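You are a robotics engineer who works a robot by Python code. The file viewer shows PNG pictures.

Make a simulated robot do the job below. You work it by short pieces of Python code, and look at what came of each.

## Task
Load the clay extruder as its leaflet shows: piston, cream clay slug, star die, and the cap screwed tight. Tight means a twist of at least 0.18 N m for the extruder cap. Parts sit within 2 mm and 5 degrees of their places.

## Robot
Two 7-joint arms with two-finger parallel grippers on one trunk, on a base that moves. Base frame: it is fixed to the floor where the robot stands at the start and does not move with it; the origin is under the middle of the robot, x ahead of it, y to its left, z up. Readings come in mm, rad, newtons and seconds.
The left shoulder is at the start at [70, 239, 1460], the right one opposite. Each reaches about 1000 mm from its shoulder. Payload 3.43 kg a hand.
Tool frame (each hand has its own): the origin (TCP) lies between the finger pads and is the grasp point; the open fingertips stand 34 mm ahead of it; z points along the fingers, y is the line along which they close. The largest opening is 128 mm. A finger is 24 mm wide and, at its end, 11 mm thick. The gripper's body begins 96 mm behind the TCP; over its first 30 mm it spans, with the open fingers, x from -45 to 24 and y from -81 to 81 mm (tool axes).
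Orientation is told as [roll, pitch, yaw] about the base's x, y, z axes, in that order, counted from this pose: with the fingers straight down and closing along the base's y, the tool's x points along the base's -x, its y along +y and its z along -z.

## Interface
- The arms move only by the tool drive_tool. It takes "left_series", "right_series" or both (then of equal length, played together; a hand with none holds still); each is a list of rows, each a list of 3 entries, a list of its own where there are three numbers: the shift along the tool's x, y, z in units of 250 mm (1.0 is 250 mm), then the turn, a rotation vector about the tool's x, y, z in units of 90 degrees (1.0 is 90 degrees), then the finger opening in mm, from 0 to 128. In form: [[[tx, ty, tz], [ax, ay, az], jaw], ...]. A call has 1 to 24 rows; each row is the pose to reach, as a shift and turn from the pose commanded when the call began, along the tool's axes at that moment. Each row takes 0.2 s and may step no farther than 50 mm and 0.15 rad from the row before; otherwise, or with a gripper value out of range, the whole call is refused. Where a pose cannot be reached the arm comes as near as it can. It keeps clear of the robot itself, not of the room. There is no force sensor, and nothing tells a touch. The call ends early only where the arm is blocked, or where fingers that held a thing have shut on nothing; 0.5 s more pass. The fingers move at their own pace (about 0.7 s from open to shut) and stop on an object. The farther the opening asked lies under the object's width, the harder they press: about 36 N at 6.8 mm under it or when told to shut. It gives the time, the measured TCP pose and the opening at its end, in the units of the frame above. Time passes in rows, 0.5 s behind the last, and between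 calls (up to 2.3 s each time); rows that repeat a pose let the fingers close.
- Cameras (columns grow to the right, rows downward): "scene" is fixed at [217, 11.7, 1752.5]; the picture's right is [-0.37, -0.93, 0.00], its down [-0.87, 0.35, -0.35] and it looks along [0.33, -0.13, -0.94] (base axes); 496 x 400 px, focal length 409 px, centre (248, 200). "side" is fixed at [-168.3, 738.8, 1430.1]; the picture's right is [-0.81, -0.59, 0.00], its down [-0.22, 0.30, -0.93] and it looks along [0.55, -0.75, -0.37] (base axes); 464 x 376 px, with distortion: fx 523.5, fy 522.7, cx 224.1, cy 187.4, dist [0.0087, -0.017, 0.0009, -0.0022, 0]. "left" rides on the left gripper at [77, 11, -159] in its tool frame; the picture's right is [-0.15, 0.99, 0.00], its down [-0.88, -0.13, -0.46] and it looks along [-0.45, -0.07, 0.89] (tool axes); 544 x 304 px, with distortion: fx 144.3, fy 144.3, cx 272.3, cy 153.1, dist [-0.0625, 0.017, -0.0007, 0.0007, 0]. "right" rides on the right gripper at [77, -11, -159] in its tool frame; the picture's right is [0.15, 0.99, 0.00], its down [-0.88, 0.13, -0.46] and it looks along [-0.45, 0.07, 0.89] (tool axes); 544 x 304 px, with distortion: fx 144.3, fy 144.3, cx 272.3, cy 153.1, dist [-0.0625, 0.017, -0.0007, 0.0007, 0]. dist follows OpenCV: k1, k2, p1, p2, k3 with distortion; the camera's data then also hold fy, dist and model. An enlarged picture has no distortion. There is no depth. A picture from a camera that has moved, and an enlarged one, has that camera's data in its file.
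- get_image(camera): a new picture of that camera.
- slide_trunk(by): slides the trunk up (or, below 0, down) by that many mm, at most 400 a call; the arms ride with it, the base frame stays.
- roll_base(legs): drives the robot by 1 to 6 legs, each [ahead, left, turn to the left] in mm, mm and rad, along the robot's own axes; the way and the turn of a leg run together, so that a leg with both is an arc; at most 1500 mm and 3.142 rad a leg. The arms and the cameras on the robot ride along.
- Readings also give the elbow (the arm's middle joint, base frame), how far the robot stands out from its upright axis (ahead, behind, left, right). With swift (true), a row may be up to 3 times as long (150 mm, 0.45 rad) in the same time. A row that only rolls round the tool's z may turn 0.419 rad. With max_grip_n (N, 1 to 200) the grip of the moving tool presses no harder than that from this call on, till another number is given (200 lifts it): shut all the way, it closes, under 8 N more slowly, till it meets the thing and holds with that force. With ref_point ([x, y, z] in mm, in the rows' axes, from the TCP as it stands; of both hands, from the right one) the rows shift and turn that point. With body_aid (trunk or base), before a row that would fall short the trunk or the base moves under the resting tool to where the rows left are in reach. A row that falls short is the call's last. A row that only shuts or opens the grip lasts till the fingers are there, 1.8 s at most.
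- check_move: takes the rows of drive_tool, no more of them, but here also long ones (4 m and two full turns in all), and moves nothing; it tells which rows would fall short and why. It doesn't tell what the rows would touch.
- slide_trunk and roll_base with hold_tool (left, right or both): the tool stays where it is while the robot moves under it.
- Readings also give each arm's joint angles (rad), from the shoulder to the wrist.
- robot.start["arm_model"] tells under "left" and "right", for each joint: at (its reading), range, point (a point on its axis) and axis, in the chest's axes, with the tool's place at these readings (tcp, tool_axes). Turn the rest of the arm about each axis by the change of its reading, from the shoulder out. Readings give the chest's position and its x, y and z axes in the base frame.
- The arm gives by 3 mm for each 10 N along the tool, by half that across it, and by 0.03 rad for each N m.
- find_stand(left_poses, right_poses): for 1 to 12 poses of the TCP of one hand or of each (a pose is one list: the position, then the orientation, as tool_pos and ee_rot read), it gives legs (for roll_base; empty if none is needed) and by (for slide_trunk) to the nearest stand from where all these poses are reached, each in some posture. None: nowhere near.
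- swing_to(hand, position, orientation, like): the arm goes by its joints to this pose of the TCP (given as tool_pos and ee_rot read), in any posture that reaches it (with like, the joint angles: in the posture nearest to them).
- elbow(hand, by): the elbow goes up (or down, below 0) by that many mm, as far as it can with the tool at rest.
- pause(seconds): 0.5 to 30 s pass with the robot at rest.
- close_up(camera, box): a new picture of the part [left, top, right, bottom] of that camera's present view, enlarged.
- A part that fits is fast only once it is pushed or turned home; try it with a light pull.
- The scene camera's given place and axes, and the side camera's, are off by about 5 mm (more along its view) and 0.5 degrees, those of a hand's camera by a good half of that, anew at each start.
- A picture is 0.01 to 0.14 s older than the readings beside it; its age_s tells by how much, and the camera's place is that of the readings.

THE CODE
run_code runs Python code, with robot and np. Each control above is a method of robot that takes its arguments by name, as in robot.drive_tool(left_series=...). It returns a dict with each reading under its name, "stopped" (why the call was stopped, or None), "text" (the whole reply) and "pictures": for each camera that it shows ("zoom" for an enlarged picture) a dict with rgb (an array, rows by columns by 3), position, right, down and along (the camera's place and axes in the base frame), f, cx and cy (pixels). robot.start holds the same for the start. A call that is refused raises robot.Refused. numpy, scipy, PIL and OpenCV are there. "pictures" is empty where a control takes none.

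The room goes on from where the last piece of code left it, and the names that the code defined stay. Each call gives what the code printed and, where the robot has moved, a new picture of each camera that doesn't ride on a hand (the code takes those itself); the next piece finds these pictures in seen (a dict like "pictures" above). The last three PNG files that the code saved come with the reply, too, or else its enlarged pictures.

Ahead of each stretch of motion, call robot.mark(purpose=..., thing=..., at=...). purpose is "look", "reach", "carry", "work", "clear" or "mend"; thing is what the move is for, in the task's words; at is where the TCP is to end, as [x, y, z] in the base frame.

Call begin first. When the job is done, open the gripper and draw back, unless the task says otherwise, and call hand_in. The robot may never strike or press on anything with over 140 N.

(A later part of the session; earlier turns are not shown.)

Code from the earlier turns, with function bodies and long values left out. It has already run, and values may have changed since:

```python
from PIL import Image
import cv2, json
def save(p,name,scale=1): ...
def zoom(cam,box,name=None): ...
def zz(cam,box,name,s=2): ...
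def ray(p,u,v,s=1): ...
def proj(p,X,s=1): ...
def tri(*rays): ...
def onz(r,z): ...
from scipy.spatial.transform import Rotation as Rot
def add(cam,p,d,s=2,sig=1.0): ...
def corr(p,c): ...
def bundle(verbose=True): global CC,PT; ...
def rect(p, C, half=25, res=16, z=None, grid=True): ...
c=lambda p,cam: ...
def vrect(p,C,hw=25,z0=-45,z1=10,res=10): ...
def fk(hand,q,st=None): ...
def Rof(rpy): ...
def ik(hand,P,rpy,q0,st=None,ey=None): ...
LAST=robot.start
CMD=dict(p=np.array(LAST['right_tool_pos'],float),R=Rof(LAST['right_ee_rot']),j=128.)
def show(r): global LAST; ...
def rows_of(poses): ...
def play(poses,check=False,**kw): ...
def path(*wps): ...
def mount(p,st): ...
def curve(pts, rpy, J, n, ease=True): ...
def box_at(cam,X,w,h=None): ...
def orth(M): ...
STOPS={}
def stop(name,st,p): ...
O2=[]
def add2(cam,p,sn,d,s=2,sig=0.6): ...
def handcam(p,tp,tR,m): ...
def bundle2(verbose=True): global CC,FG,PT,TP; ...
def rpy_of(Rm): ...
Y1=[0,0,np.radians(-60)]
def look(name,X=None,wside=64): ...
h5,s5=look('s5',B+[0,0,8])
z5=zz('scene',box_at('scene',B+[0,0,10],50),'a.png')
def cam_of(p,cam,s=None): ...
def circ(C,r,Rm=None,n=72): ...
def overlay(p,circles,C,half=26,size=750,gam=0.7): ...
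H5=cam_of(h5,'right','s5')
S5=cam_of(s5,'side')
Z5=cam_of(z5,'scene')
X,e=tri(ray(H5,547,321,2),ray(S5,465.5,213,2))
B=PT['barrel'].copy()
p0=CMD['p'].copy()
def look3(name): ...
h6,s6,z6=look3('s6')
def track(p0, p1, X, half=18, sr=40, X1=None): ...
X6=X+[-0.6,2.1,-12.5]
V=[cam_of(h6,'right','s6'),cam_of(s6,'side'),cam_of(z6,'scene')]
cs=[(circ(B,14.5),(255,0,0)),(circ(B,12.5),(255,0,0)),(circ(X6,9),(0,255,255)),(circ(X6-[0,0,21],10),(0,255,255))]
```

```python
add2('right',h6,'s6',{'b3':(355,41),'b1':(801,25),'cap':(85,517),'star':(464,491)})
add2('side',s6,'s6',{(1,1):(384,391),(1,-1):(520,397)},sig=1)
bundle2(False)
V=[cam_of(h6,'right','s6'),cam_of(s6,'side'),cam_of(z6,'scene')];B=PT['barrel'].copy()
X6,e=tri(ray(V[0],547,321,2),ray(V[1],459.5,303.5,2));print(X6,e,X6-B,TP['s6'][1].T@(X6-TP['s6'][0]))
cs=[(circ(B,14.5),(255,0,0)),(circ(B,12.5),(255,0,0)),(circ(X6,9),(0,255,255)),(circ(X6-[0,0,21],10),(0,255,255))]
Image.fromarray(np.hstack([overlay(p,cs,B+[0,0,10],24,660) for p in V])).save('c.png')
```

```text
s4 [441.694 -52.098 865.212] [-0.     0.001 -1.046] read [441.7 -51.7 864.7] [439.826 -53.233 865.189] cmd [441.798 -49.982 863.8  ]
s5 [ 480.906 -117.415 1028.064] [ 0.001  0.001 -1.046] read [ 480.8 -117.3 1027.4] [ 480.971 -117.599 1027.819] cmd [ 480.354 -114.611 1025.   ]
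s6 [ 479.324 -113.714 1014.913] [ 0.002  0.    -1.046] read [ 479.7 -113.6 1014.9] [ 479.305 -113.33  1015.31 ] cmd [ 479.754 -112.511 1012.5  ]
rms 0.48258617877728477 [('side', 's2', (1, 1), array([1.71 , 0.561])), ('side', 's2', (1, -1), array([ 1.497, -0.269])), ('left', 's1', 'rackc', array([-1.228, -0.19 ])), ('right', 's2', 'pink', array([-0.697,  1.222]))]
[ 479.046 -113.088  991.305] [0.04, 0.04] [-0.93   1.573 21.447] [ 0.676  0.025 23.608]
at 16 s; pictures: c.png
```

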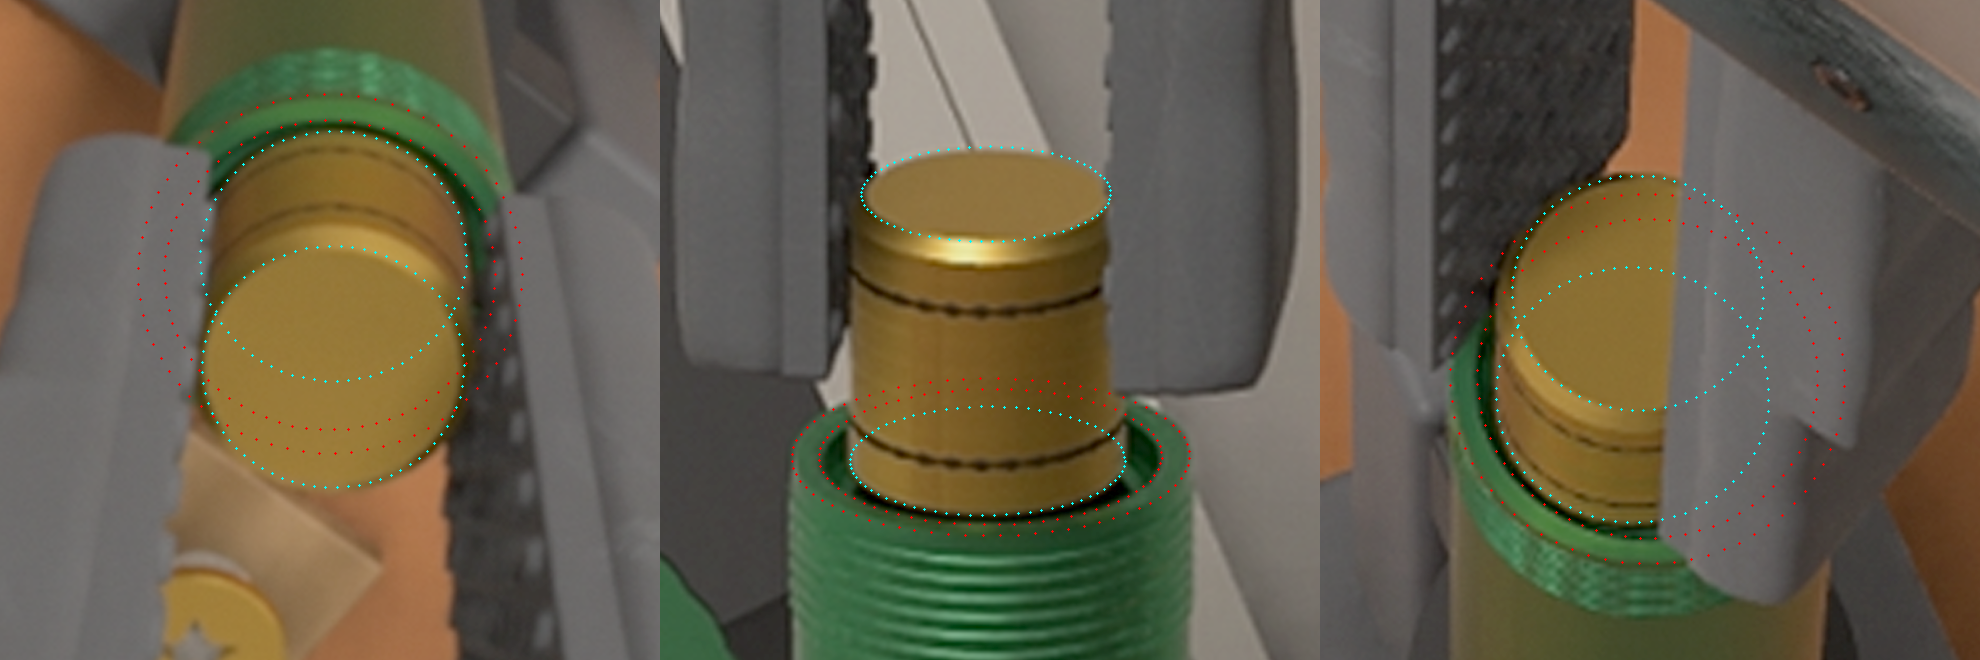

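```python
p0=CMD['p'].copy()
r=play(path((p0+[0.8,-1.3,-1],None,None,1),(p0+[0.8,-1.3,-8.5],None,None,3)))
h7,s7,z7=look3('s7');save(h7,'a.png',2);save(s7,'b.png',2)
```

```text
stopped None | t 16.9 | pos [480.2, -116.5, 1006.2] rot [0.001, 0.001, -1.047] open 19.0 
 q [0.721, 0.428, -0.602, 1.428, 0.712, -1.834, 1.524] elbow [170.3, -246.8, 1177.1] chest [-171.0, 152.8, 1460.9] cmd [ 480.554 -113.811 1004.   ]
at 17 s; pictures: scene, side, a.png, b.png
```

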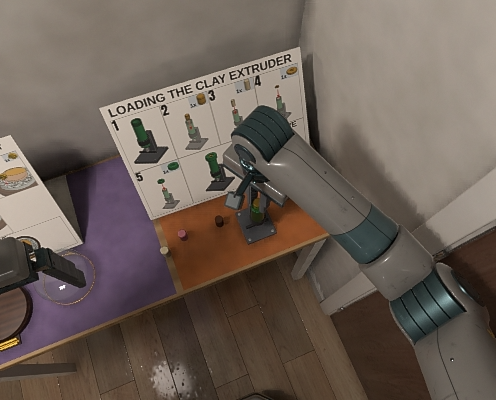

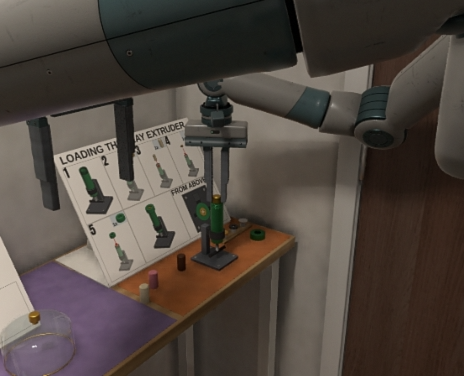

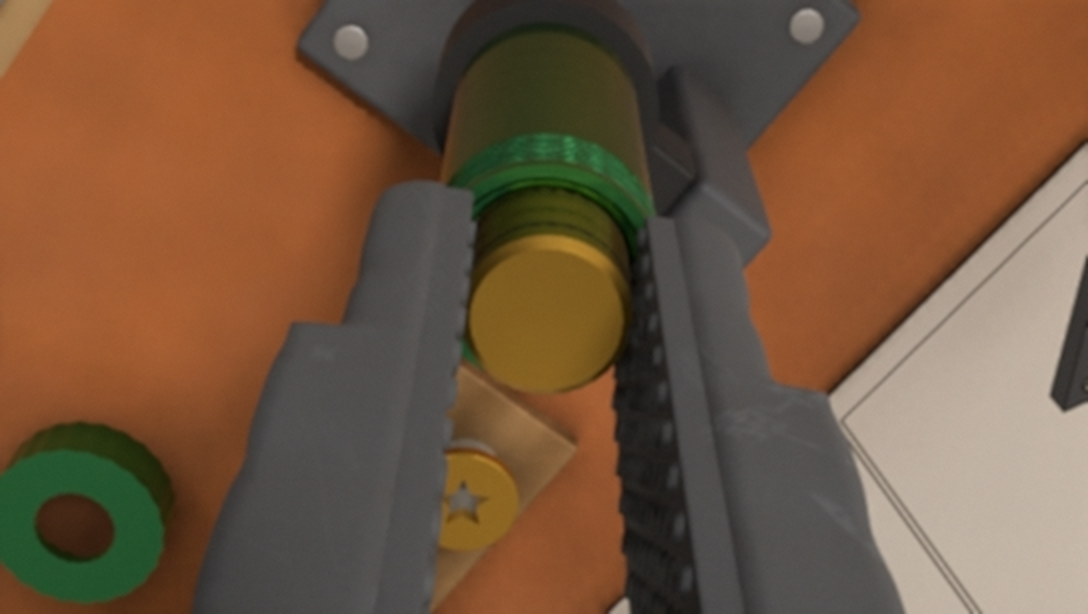

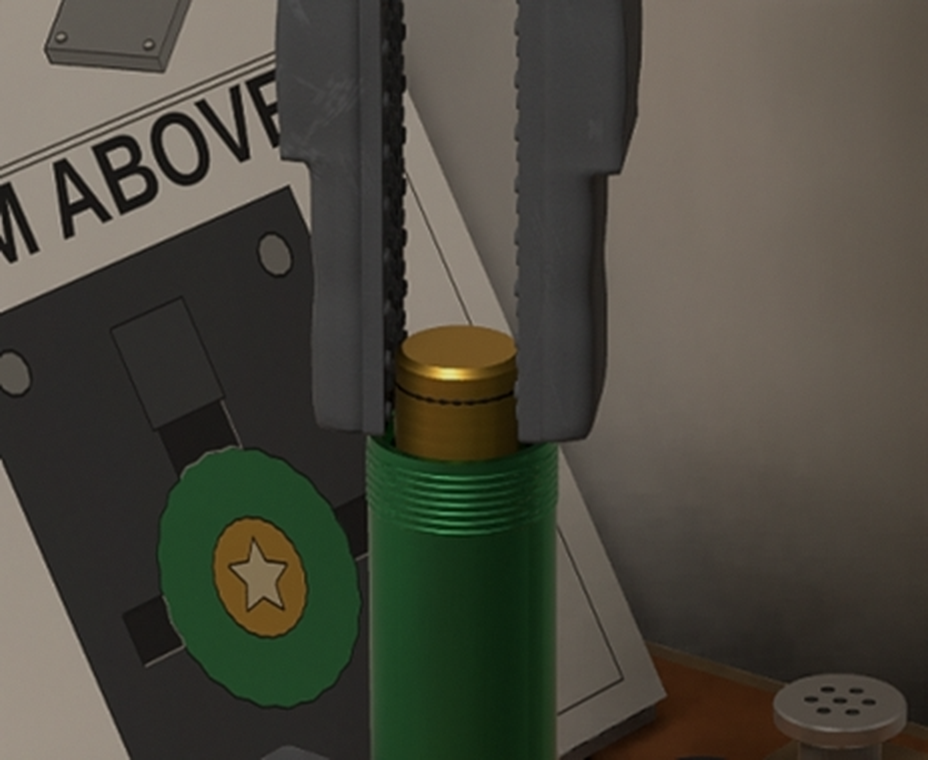

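```python
add2('right',h7,'s7',{'b3':(351,42),'b1':(806,25),'cap':(75,527),'star':(462,502)})
add2('side',s7,'s7',{(1,1):(384,433),(1,-1):(519,440)},sig=1)
bundle2(False)
robot.mark(purpose='clear',thing='piston',at=list(map(float,CMD['p'])))
r=play(path((CMD['p'],None,42,1)))
h8,s8,z8=look3('s8');save(h8,'a.png',2);save(s8,'b.png',2);save(z8,'c.png',2);del STOPS['s8']
```

```text
s5 [ 480.864 -117.51  1028.08 ] [ 0.001  0.001 -1.046] read [ 480.8 -117.3 1027.4] [ 480.971 -117.599 1027.819] cmd [ 480.354 -114.611 1025.   ]
s6 [ 479.287 -113.819 1014.919] [ 0.002  0.    -1.046] read [ 479.7 -113.6 1014.9] [ 479.305 -113.33  1015.31 ] cmd [ 479.754 -112.511 1012.5  ]
s7 [ 480.475 -115.35  1007.056] [ 0.002  0.001 -1.046] read [ 480.2 -116.5 1006.2] [ 480.246 -115.338 1007.925] cmd [ 480.554 -113.811 1004.   ]
rms 0.4720483829976888 [('side', 's2', (1, 1), array([1.713, 0.584])), ('side', 's2', (1, -1), array([ 1.537, -0.23 ])), ('left', 's1', 'rackc', array([-1.23 , -0.192])), ('right', 's2', 'pink', array([-0.727,  1.226]))]
stopped None | t 17.4 | pos [480.6, -116.2, 1005.9] rot [-0.001, 0.001, -1.047] open 42.0 
 q [0.721, 0.426, -0.602, 1.424, 0.712, -1.834, 1.524] elbow [170.3, -246.8, 1177.1] chest [-171.0, 153.0, 1460.9] cmd [ 480.554 -113.811 1004.   ]
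at 17 s; pictures: scene, side, a.png, b.png, c.png
```

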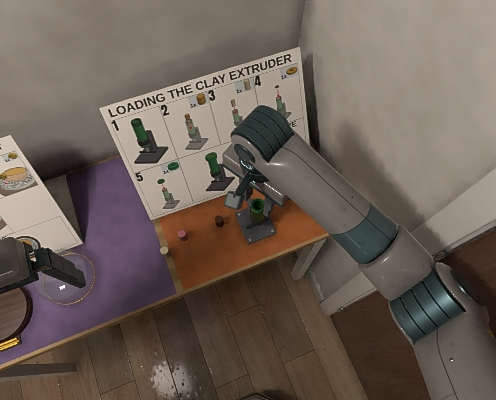

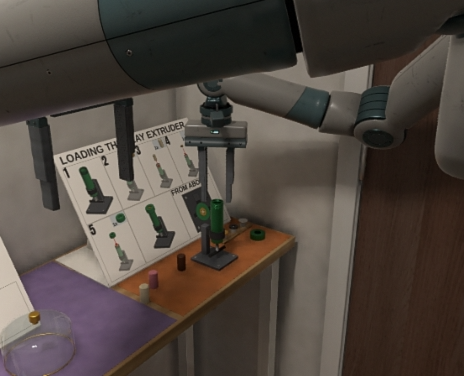

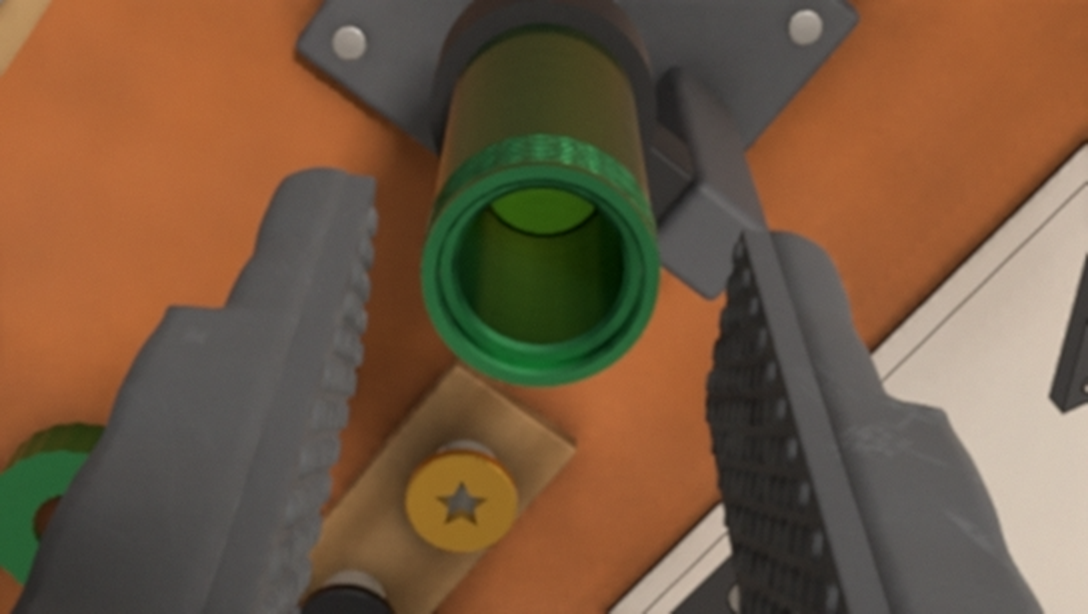

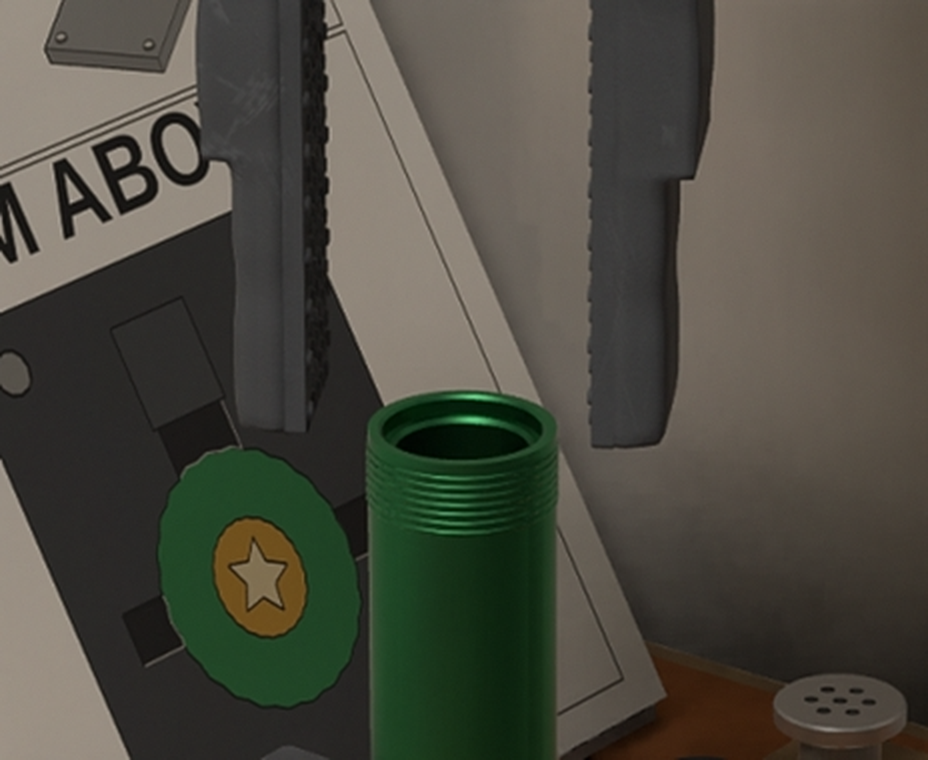

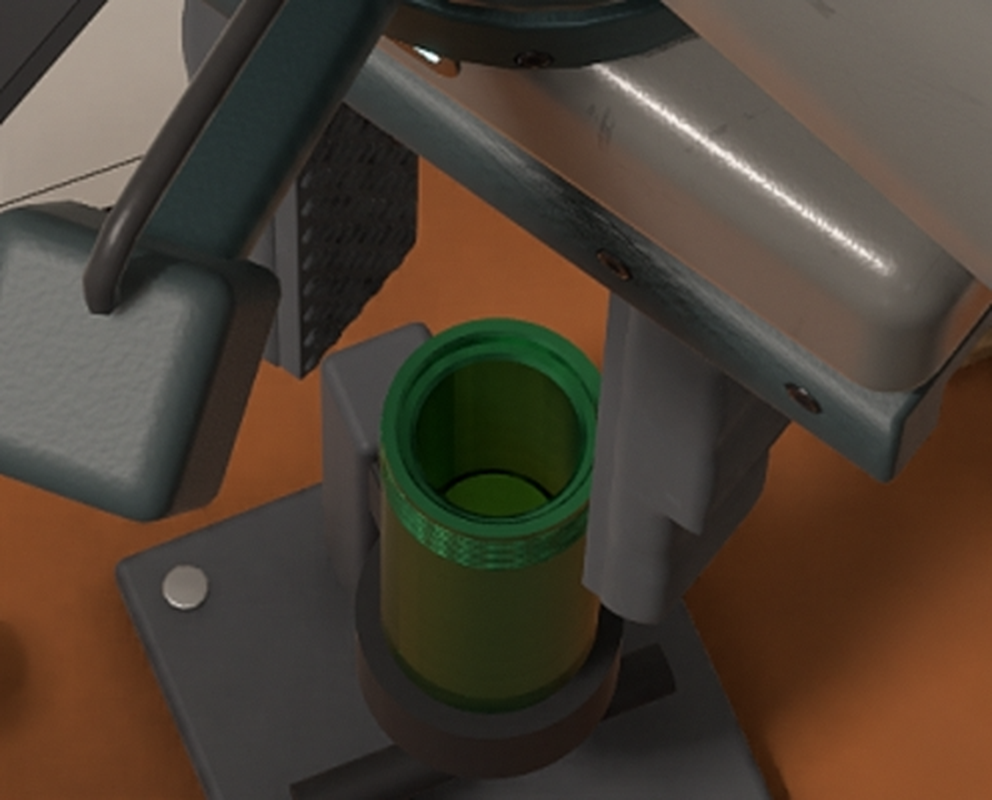

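```python
stop('s8',LAST,h8)
add2('right',h8,'s8',{'b3':(349,43),'b1':(805,27),'star':(461,504),'barrel':(541,278)})
add2('side',s8,'s8',{(1,1):(306,433),(1,-1):(592,446)},sig=1)
add2('scene',z8,'s8',{(1,1):(301,378),(1,-1):(583,582)},sig=1.5)
bundle2(False);B=PT['barrel'].copy();print(B)
V=[cam_of(h8,'right','s8'),cam_of(s8,'side'),cam_of(z8,'scene')]
cs=[(circ(B,14.5),(255,0,0)),(circ(B,12.5),(255,0,0)),(circ(B-[0,0,41],9),(0,255,255)),(circ(B-[0,0,3.5],12.5),(255,255,0)),(circ(B-[0,0,4.5],10.5),(255,0,255))]
Image.fromarray(np.hstack([overlay(p,cs,B,18,660,.55) for p in V])).save('a.png')
sC2=zz('side',[130,245,205,310],'b.png')
```

```text
s6 [ 479.263 -113.901 1014.948] [ 0.002  0.    -1.046] read [ 479.7 -113.6 1014.9] [ 479.305 -113.33  1015.31 ] cmd [ 479.754 -112.511 1012.5  ]
s7 [ 480.45  -115.433 1007.084] [ 0.002  0.001 -1.046] read [ 480.2 -116.5 1006.2] [ 480.246 -115.338 1007.925] cmd [ 480.554 -113.811 1004.   ]
s8 [ 480.85  -115.066 1006.617] [ 0.001  0.001 -1.046] read [ 480.6 -116.2 1005.9] [ 480.566 -115.031 1007.667] cmd [ 480.554 -113.811 1004.   ]
rms 0.4610624413260875 [('side', 's2', (1, 1), array([1.712, 0.58 ])), ('side', 's2', (1, -1), array([ 1.599, -0.206])), ('right', 's1', 'rackc', array([-0.487,  1.227])), ('left', 's1', 'rackc', array([-1.226, -0.191]))]
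[ 479.865 -114.827  969.911]
at 17 s; pictures: a.png, b.png
```

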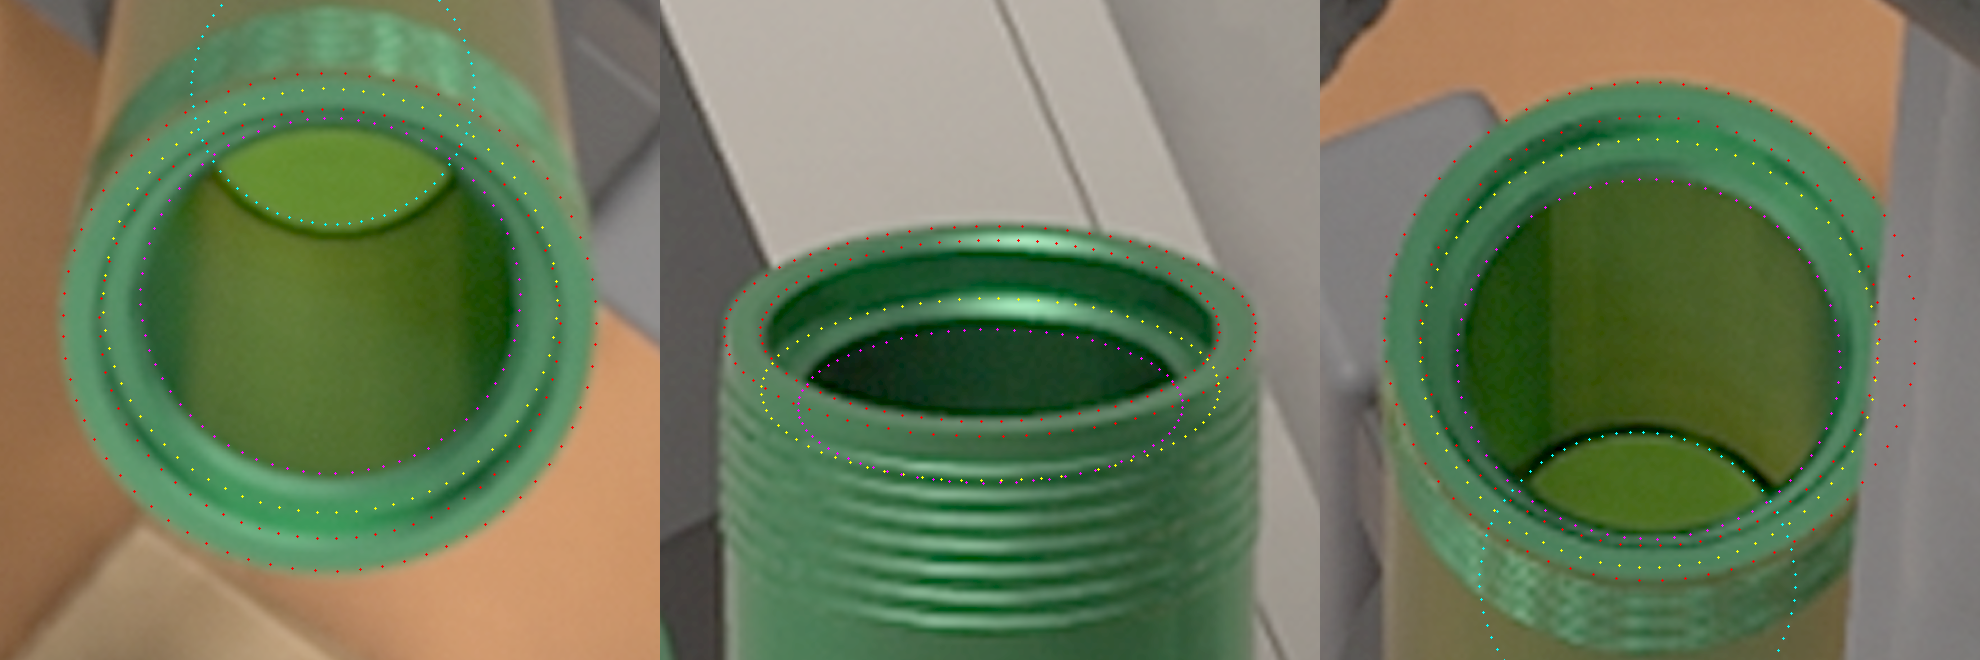

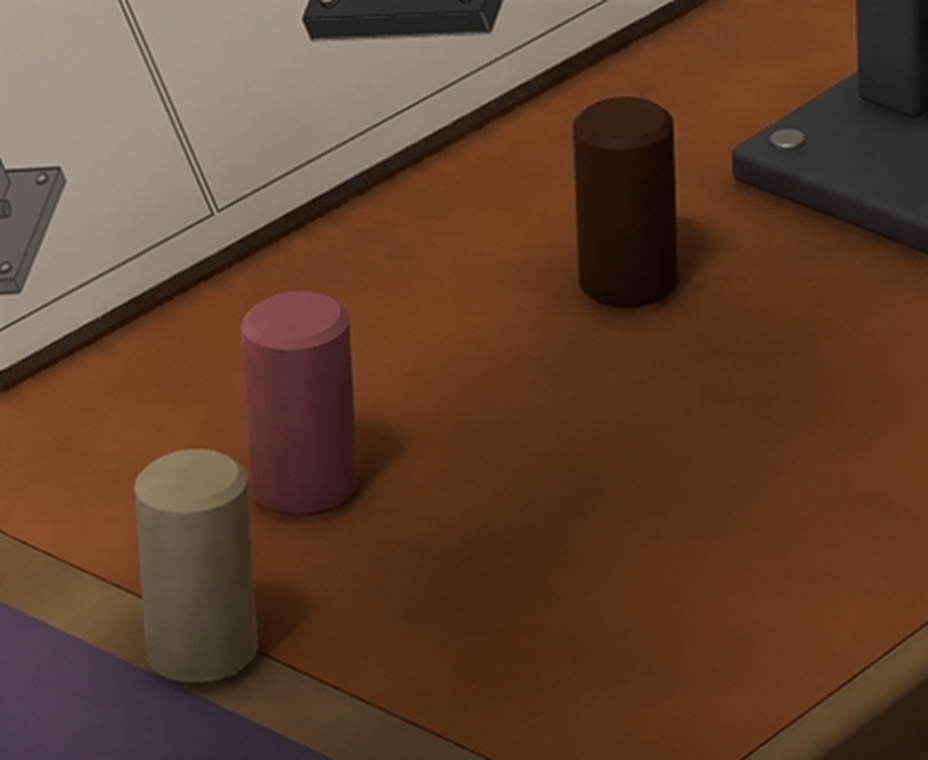

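```python
Cr=PT['cream'].copy();p0=CMD['p'].copy()
robot.mark(purpose='reach',thing='cream clay slug',at=[Cr[0],Cr[1],879])
pl=curve([p0+[-3,15,22],[Cr[0],Cr[1]+1,990],[Cr[0],Cr[1]+1,898]],None,42,8)
print(np.array([p for p,_,_ in pl]))
r=play(pl)
h9,s9=look('s9')
```

```text
[[ 480.765  -92.663 1010.164]
 [ 482.864  -60.716 1008.307]
 [ 485.873  -23.141 1000.963]
 [ 489.313   16.298  988.324]
 [ 492.723   53.531  970.235]
 [ 495.573   83.666  946.746]
 [ 497.261  101.147  920.118]
 [ 497.666  105.281  898.   ]]
stopped None | t 20.1 | pos [499.0, 106.0, 899.6] rot [-0.001, 0.001, -1.047] open 42.0 
 q [0.77, 0.007, -0.764, 0.956, 0.506, -1.56, 1.634] elbow [209.3, -68.7, 1170.2] chest [-171.6, 154.9, 1459.3] cmd [497.666 105.281 898.   ]
at 20 s; pictures: scene, side, a.png, b.png
```

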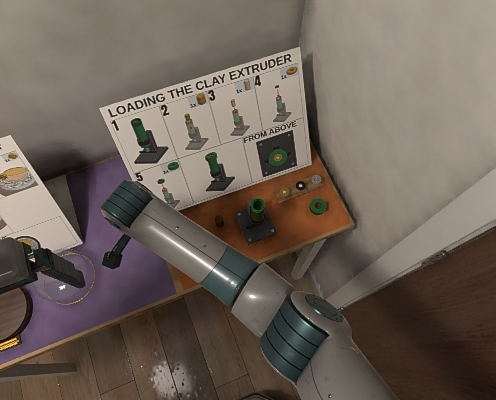

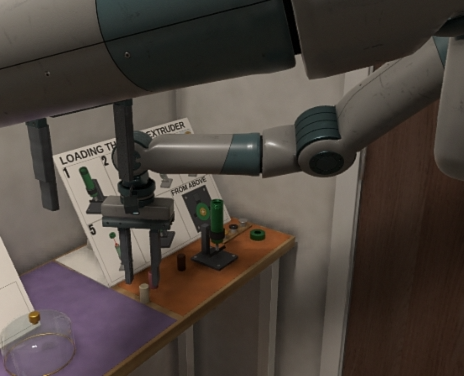

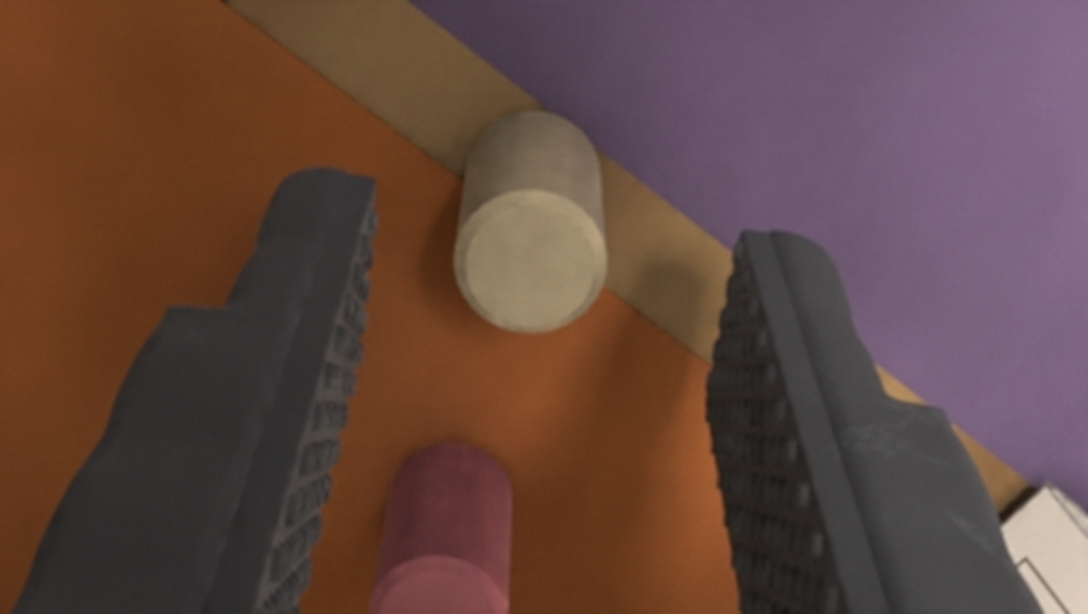

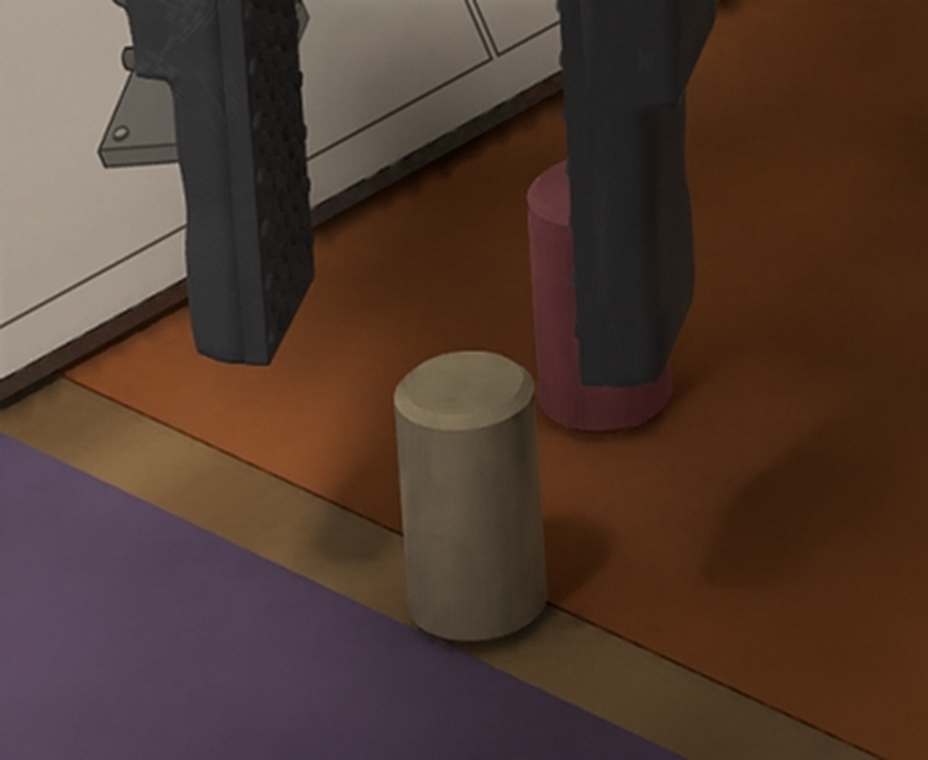

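```python
add2('right',h9,'s9',{'cream':(530,264)})
add2('side',s9,'s9',{'cream':(464,383)})
add2('side',s9,'s9',{(1,1):(267,365),(-1,1):(314,274),(1,-1):(583,385)},sig=1)
bundle2(False)
d=PT['cream']-(TP['s9'][0]+TP['s9'][1]@[0,0,22]);print(d)
assert np.abs(d[:2]).max()<4
T=CMD['p']+d*[.8,.8,1]
r=play(path((T,None,42,2),(T,None,0,1)),max_grip_n=10)
h10,s10=look('s10')
```

```text
s7 [ 480.421 -115.448 1007.072] [ 0.002  0.001 -1.046] read [ 480.2 -116.5 1006.2] [ 480.246 -115.338 1007.925] cmd [ 480.554 -113.811 1004.   ]
s8 [ 480.822 -115.082 1006.604] [ 0.001  0.001 -1.046] read [ 480.6 -116.2 1005.9] [ 480.566 -115.031 1007.667] cmd [ 480.554 -113.811 1004.   ]
s9 [499.317 105.34  899.612] [ 0.    -0.    -1.047] read [499.  106.  899.6] [499.19  104.697 899.918] cmd [497.666 105.281 898.   ]
rms 0.4754663711678021 [('side', 's2', (1, -1), array([ 1.603, -0.037])), ('side', 's2', (1, 1), array([1.563, 0.696])), ('right', 's2', 'pink', array([-0.82 ,  1.281])), ('left', 's1', 'rackc', array([-1.231, -0.182]))]
[ -1.823  -1.003 -20.642]
stopped None | t 22.9 | pos [496.4, 102.3, 879.1] rot [-0.001, -0.006, -1.045] open 17.9 
 q [0.759, -0.002, -0.768, 0.911, 0.492, -1.515, 1.621] elbow [200.1, -63.9, 1164.2] chest [-171.6, 154.8, 1459.3] cmd [496.208 104.478 877.358]
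at 23 s; pictures: scene, side, a.png, b.png
```

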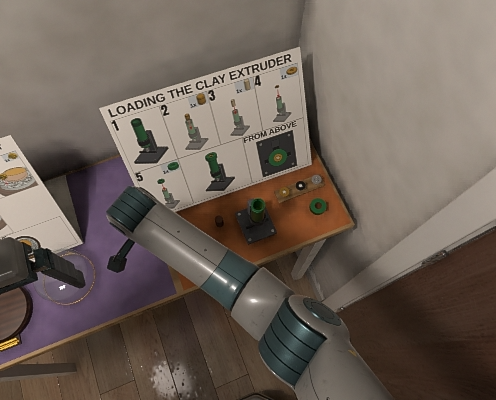

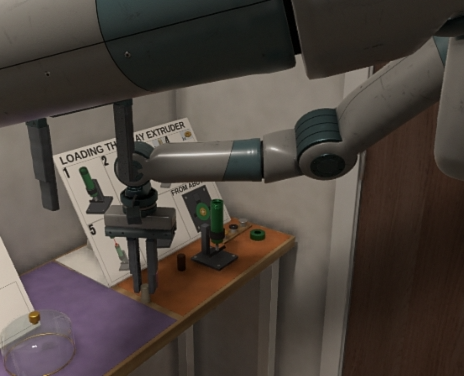

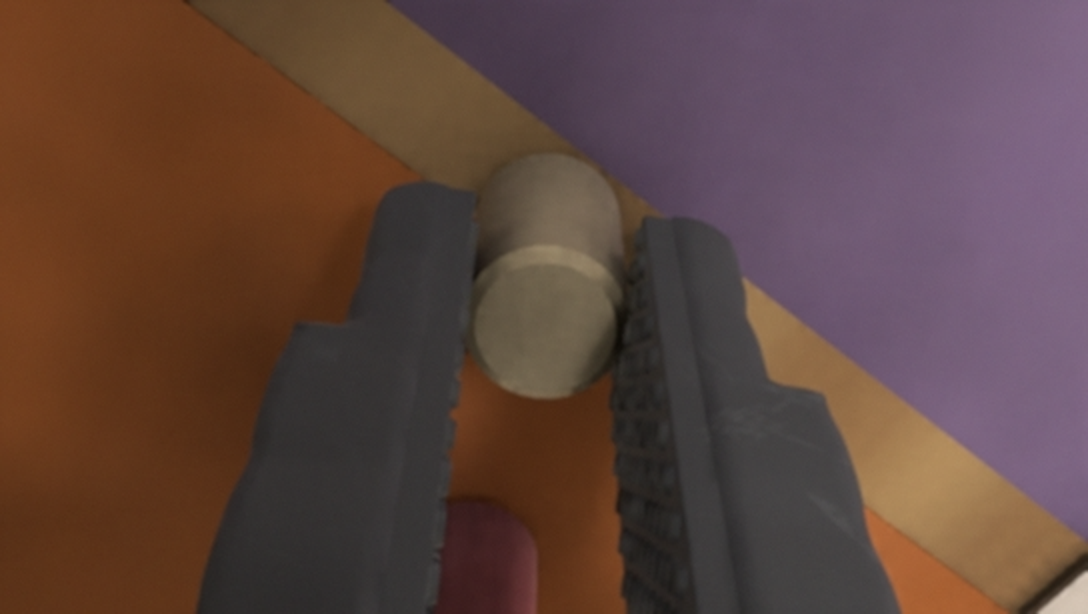

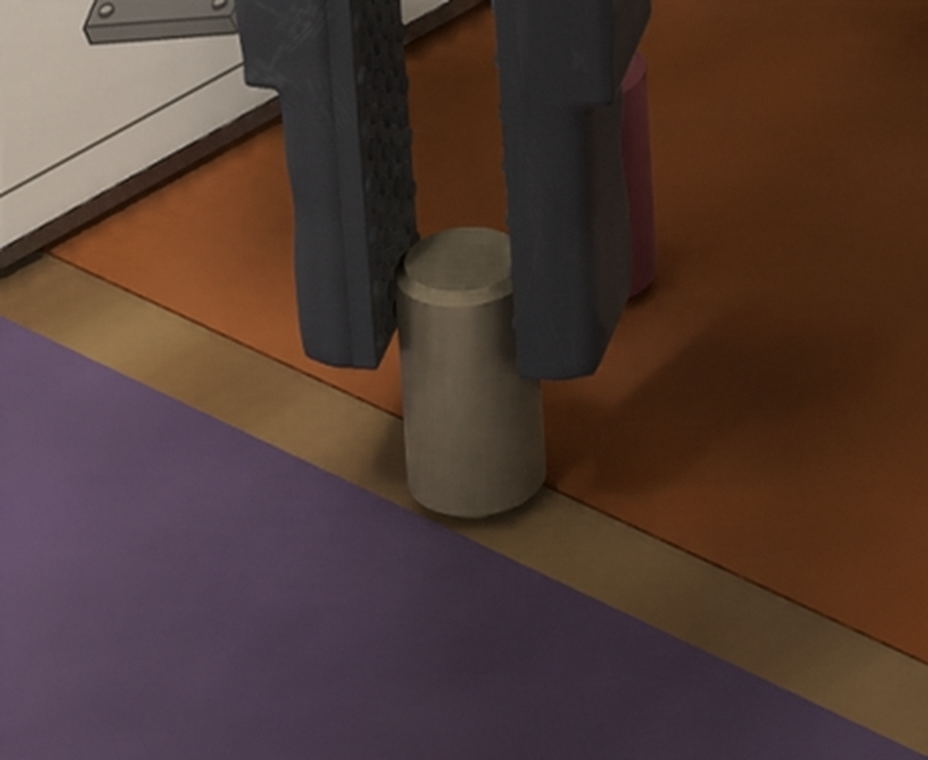

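```python
def jac(q,st):
    t,a,pts=fk('right',q,st);J=np.zeros((6,7))
    for i in range(7):
        dq=q.copy();dq[i]+=1e-5;t2,a2,_=fk('right',dq,st);J[:3,i]=(t2-t)/1e-5/1000;J[3:,i]=Rot.from_matrix(a2@a.T).as_rotvec()/1e-5
    return t,a,J,pts
def follow(q,pts,st,lim=None):
    q=np.array(q,float);t0,a0,_=fk('right',q,st);off=t0-pts[0];out=[]
    for A,Bp in zip(pts[:-1],pts[1:]):
        for s in np.linspace(0,1,6)[1:]:
            for it in range(2):
                t,a,J,P=jac(q,st);e=np.r_[(A+(Bp-A)*s+off-t)/1000,Rot.from_matrix(a0@a.T).as_rotvec()];Jp=np.linalg.pinv(J);q=q+Jp@e
                if lim and q[5]<-lim:
                    n=np.linalg.svd(J)[2][-1];k=np.clip((-lim-q[5])/n[5],-.08,.08);q=q+k*n
        out.append((q.copy(),fk('right',q,st)[2][3]))
    return out
q8=[0.721,0.426,-0.602,1.424,0.712,-1.834,1.524]
o=follow(q8,[np.array([480.5,-113.8,1004])]+[p for p,_,_ in pl],LAST);print('pred s9',o[-1])
p0=CMD['p'].copy();Bc=np.array([480.0,-113.0,0])
pl=curve([[p0[0],p0[1],1020],[486,-40,1052],[Bc[0],Bc[1],1046],[Bc[0],Bc[1],1031]],None,None,10)
o=follow(LAST['right_joint angles'],[p0]+[p for p,_,_ in pl],LAST,1.89)
for (p,_,_),(q,e) in zip(pl,o): print(p,q,e)
e1=zz('side',[270,90,390,190],'a.png')
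```

```text
pred s9 (array([ 0.77 ,  0.014, -0.776,  0.965,  0.518, -1.561,  1.643]), array([ 204.995,  -71.204, 1168.426]))
[496.129 103.373 897.24 ] [ 0.762  0.014 -0.762  0.979  0.499 -1.572  1.638] [ 202.678  -71.474 1165.925]
[495.742  97.922 924.046] [ 0.767  0.039 -0.752  1.066  0.513 -1.646  1.655] [ 204.424  -82.446 1167.472]
[494.809  84.862 954.251] [ 0.773  0.075 -0.734  1.162  0.534 -1.728  1.668] [ 206.411  -98.255 1169.886]
[493.203  62.568 983.276] [ 0.779  0.122 -0.71   1.256  0.562 -1.804  1.672] [ 207.52  -119.179 1172.783]
[ 491.018   32.521 1007.276] [ 0.781  0.179 -0.681  1.338  0.595 -1.866  1.663] [ 206.632 -143.94  1175.781]
[ 488.493   -1.801 1024.636] [ 0.794  0.258 -0.689  1.4    0.667 -1.89   1.67 ] [ 206.   -177.22 1183.98]
[ 485.884  -36.776 1035.432] [ 0.806  0.339 -0.702  1.443  0.736 -1.89   1.669] [ 202.664 -210.353 1193.328]
[ 483.42   -69.284 1040.323] [ 0.801  0.397 -0.686  1.468  0.768 -1.89   1.642] [ 195.45  -234.648 1197.464]
[ 481.31   -96.54  1039.747] [ 0.789  0.442 -0.669  1.476  0.785 -1.881  1.611] [ 187.507 -252.791 1199.264]
[ 480. -113. 1031.] [ 0.774  0.466 -0.662  1.468  0.788 -1.858  1.585] [ 180.671 -262.559 1197.99 ]
at 23 s; pictures: a.png
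```

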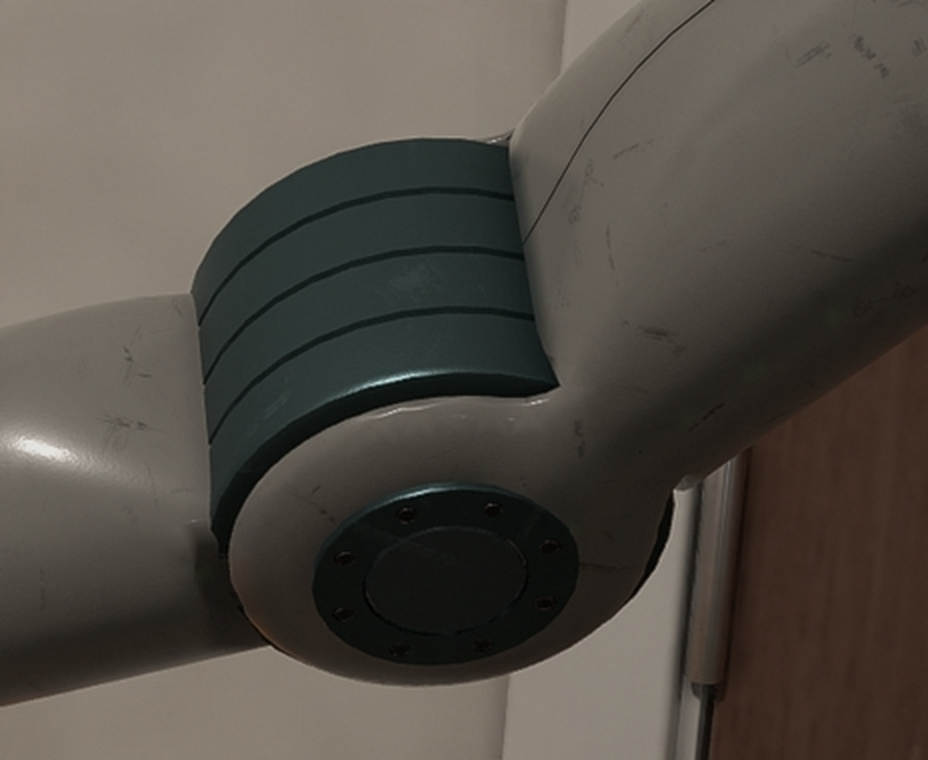

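```python
st=LAST
FO=fk('right',np.array(st['right_joint angles']),st)[0]-np.array(st['right_tool_pos']);print(FO)
def interp(qa,qb,n=8):
    for s in np.linspace(0,1,n+1):
        t,a,P=fk('right',np.array(qa)*(1-s)+np.array(qb)*s,st);print('  ',t-FO,np.degrees(rpy_of(a)),'tip',t-FO+a@[0,0,34],'elbow',P[3])
qa=follow(st['right_joint angles'],[p0,p0+[0,0,55]],st)[-1][0]
qb,e,el=ik('right',np.array([484,-50,1038])+FO,Y1,np.array([.7,-.3,.45,1.5,-.55,-2,.6]),st);print(qb,e,el);interp(qa,qb)
qb,e,el=ik('right',np.array([530,-206,1000])+FO,Y1,np.array([.7,-.1,.45,1.2,-.35,-1.8,.6]),st);print(qb,e,el);interp(q8,qb)
for p,(q,e) in zip(range(9),follow(qb,[np.array(x,float) for x in [[530,-206,1000],[530,-206,875],[525,-200,1000],[490,-135,1020],[480,-114,1005],[475,-170,1005],[469,-268,950],[469,-268,858],[469,-250,950],[475,-160,1020],[480,-114,1015],[480,-114,995]]],st,1.95)): print(q,e)
```

```text
[-4.199  1.453  3.672]
[ 0.703 -0.363  0.415  1.451 -0.586 -1.976  0.671] 0.00013448707820505542 [ 175.42    52.164 1170.135]
   [496.4 102.3 934.1] [  0.188  -0.368 -59.853] tip [496.606 102.166 900.099] elbow [ 206.726  -78.737 1170.035]
   [520.753 106.649 970.986] [  4.313  -1.706 -56.889] tip [523.446 107.2   937.096] elbow [ 205.782  -61.35  1169.939]
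   [ 540.031  100.553 1004.085] [  7.367  -3.324 -55.253] tip [544.728 101.43  970.421] elbow [ 204.001  -44.407 1169.914]
   [ 552.939   85.095 1031.142] [  9.224  -4.794 -54.744] tip [559.009  85.95  997.698] elbow [ 201.38   -27.841 1169.912]
   [ 558.21    62.117 1050.313] [  9.817  -5.759 -55.088] tip [ 564.888   62.677 1016.978] elbow [ 197.916  -11.573 1169.906]
   [ 554.696   34.112 1060.412] [  9.128  -5.942 -55.993] tip [ 561.111   34.247 1027.021] elbow [ 193.6      4.479 1169.891]
   [ 541.472    4.027 1061.121] [  7.191  -5.135 -57.209] tip [ 546.686    3.793 1027.523] elbow [ 188.42   20.4  1169.89]
   [ 517.952  -25.011 1053.103] [  4.1    -3.188 -58.564] tip [ 521.01   -25.353 1019.241] elbow [ 182.364   36.271 1169.948]
   [ 484.  -50. 1038.] [  0.   0. -60.] tip [ 484.     -50.001 1003.999] elbow [ 175.42    52.164 1170.135]
[ 0.796 -0.049  0.462  1.126 -0.369 -1.837  0.634] 0.00023026437831039981 [ 216.229  -81.87  1180.743]
   [ 480.27  -115.633 1004.321] [  0.247  -0.009 -59.94 ] tip [ 480.4   -115.565  970.32 ] elbow [ 171.292 -247.951 1178.954]
   [ 515.96  -128.205 1027.662] [  4.381  -2.598 -60.27 ] tip [ 518.978 -128.252  993.795] elbow [ 180.663 -227.65  1177.514]
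   [ 542.196 -144.583 1045.818] [  7.154  -4.687 -61.069] tip [ 547.236 -144.949 1012.194] elbow [ 188.97  -207.256 1176.679]
   [ 559.249 -162.769 1057.008] [  8.604  -6.106 -62.008] tip [ 565.419 -163.541 1023.58 ] elbow [ 196.209 -186.76  1176.363]
   [ 567.655 -180.521 1060.22 ] [  8.791  -6.742 -62.774] tip [ 574.08  -181.653 1026.85 ] elbow [ 202.376 -166.144 1176.496]
   [ 568.124 -195.58  1055.252] [  7.821  -6.512 -63.106] tip [ 573.979 -196.895 1021.784] elbow [ 207.47  -145.38  1177.025]
   [ 561.457 -205.882 1042.667] [  5.864  -5.351 -62.817] tip [ 565.988 -207.102 1008.991] elbow [ 211.484 -124.434 1177.916]
   [ 548.479 -209.744 1023.683] [  3.158  -3.196 -61.796] tip [ 551.025 -210.528  989.786] elbow [ 214.408 -103.274 1179.155]
   [ 530. -206. 1000.] [  0.  -0. -60.] tip [ 530.    -206.001  965.998] elbow [ 216.229  -81.87  1180.743]
[ 0.77  -0.002  0.489  0.778 -0.335 -1.491  0.704] [ 208.56  -102.665 1172.488]
[ 0.781 -0.062  0.458  1.158 -0.373 -1.851  0.634] [ 212.044  -76.161 1176.048]
[ 0.717 -0.228  0.478  1.397 -0.51  -1.95   0.592] [ 188.43    -5.769 1161.632]
[ 0.677 -0.265  0.466  1.423 -0.518 -1.931  0.61 ] [ 174.442   10.338 1152.815]
[ 0.683 -0.184  0.506  1.422 -0.48  -1.944  0.543] [ 179.885  -25.194 1148.892]
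[ 0.672 -0.026  0.595  1.25  -0.385 -1.805  0.472] [ 177.535  -94.865 1141.073]
[ 0.644  0.004  0.621  1.004 -0.354 -1.556  0.524] [ 167.946 -108.54  1133.337]
[ 0.663 -0.056  0.584  1.274 -0.398 -1.811  0.487] [ 175.071  -81.749 1138.753]
[ 0.716 -0.239  0.559  1.45  -0.567 -1.95   0.493] [ 186.931   -3.492 1160.752]
at 23 s; pictures: none, as the robot has not moved
```

```python
p0=CMD['p'].copy();Bc=np.array([479.7,-112.8,0])
pl=curve([[p0[0],p0[1],1020],[486,-30,1050],[Bc[0],Bc[1],1040],[Bc[0],Bc[1],1031]],None,None,10)
print(np.array([p for p,_,_ in pl]))
robot.mark(purpose='carry',thing='cream clay slug',at=[B[0],B[1],1007])
r=play(pl)
h11,s11,z11=look3('s11');save(h11,'a.png',2);save(s11,'b.png',2);save(z11,'c.png',2)
```

```text
[[ 496.13   103.458  897.119]
 [ 495.744   98.369  923.822]
 [ 494.799   85.923  954.06 ]
 [ 493.144   64.128  983.156]
 [ 490.872   34.205 1006.888]
 [ 488.258   -0.205 1023.486]
 [ 485.597  -35.223 1033.289]
 [ 483.135  -67.629 1037.428]
 [ 481.074  -94.74  1037.02 ]
 [ 479.7   -112.8   1031.   ]]
stopped None | t 25.4 | pos [480.2, -113.0, 1035.0] rot [-0.003, -0.001, -1.042] open 17.9 
 q [0.826, 0.52, -0.78, 1.475, 0.888, -1.801, 1.649] elbow [187.4, -282.6, 1214.3] chest [-168.9, 154.5, 1458.8] cmd [ 479.7 -112.8 1031. ]
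at 25 s; pictures: scene, side, a.png, b.png, c.png
```

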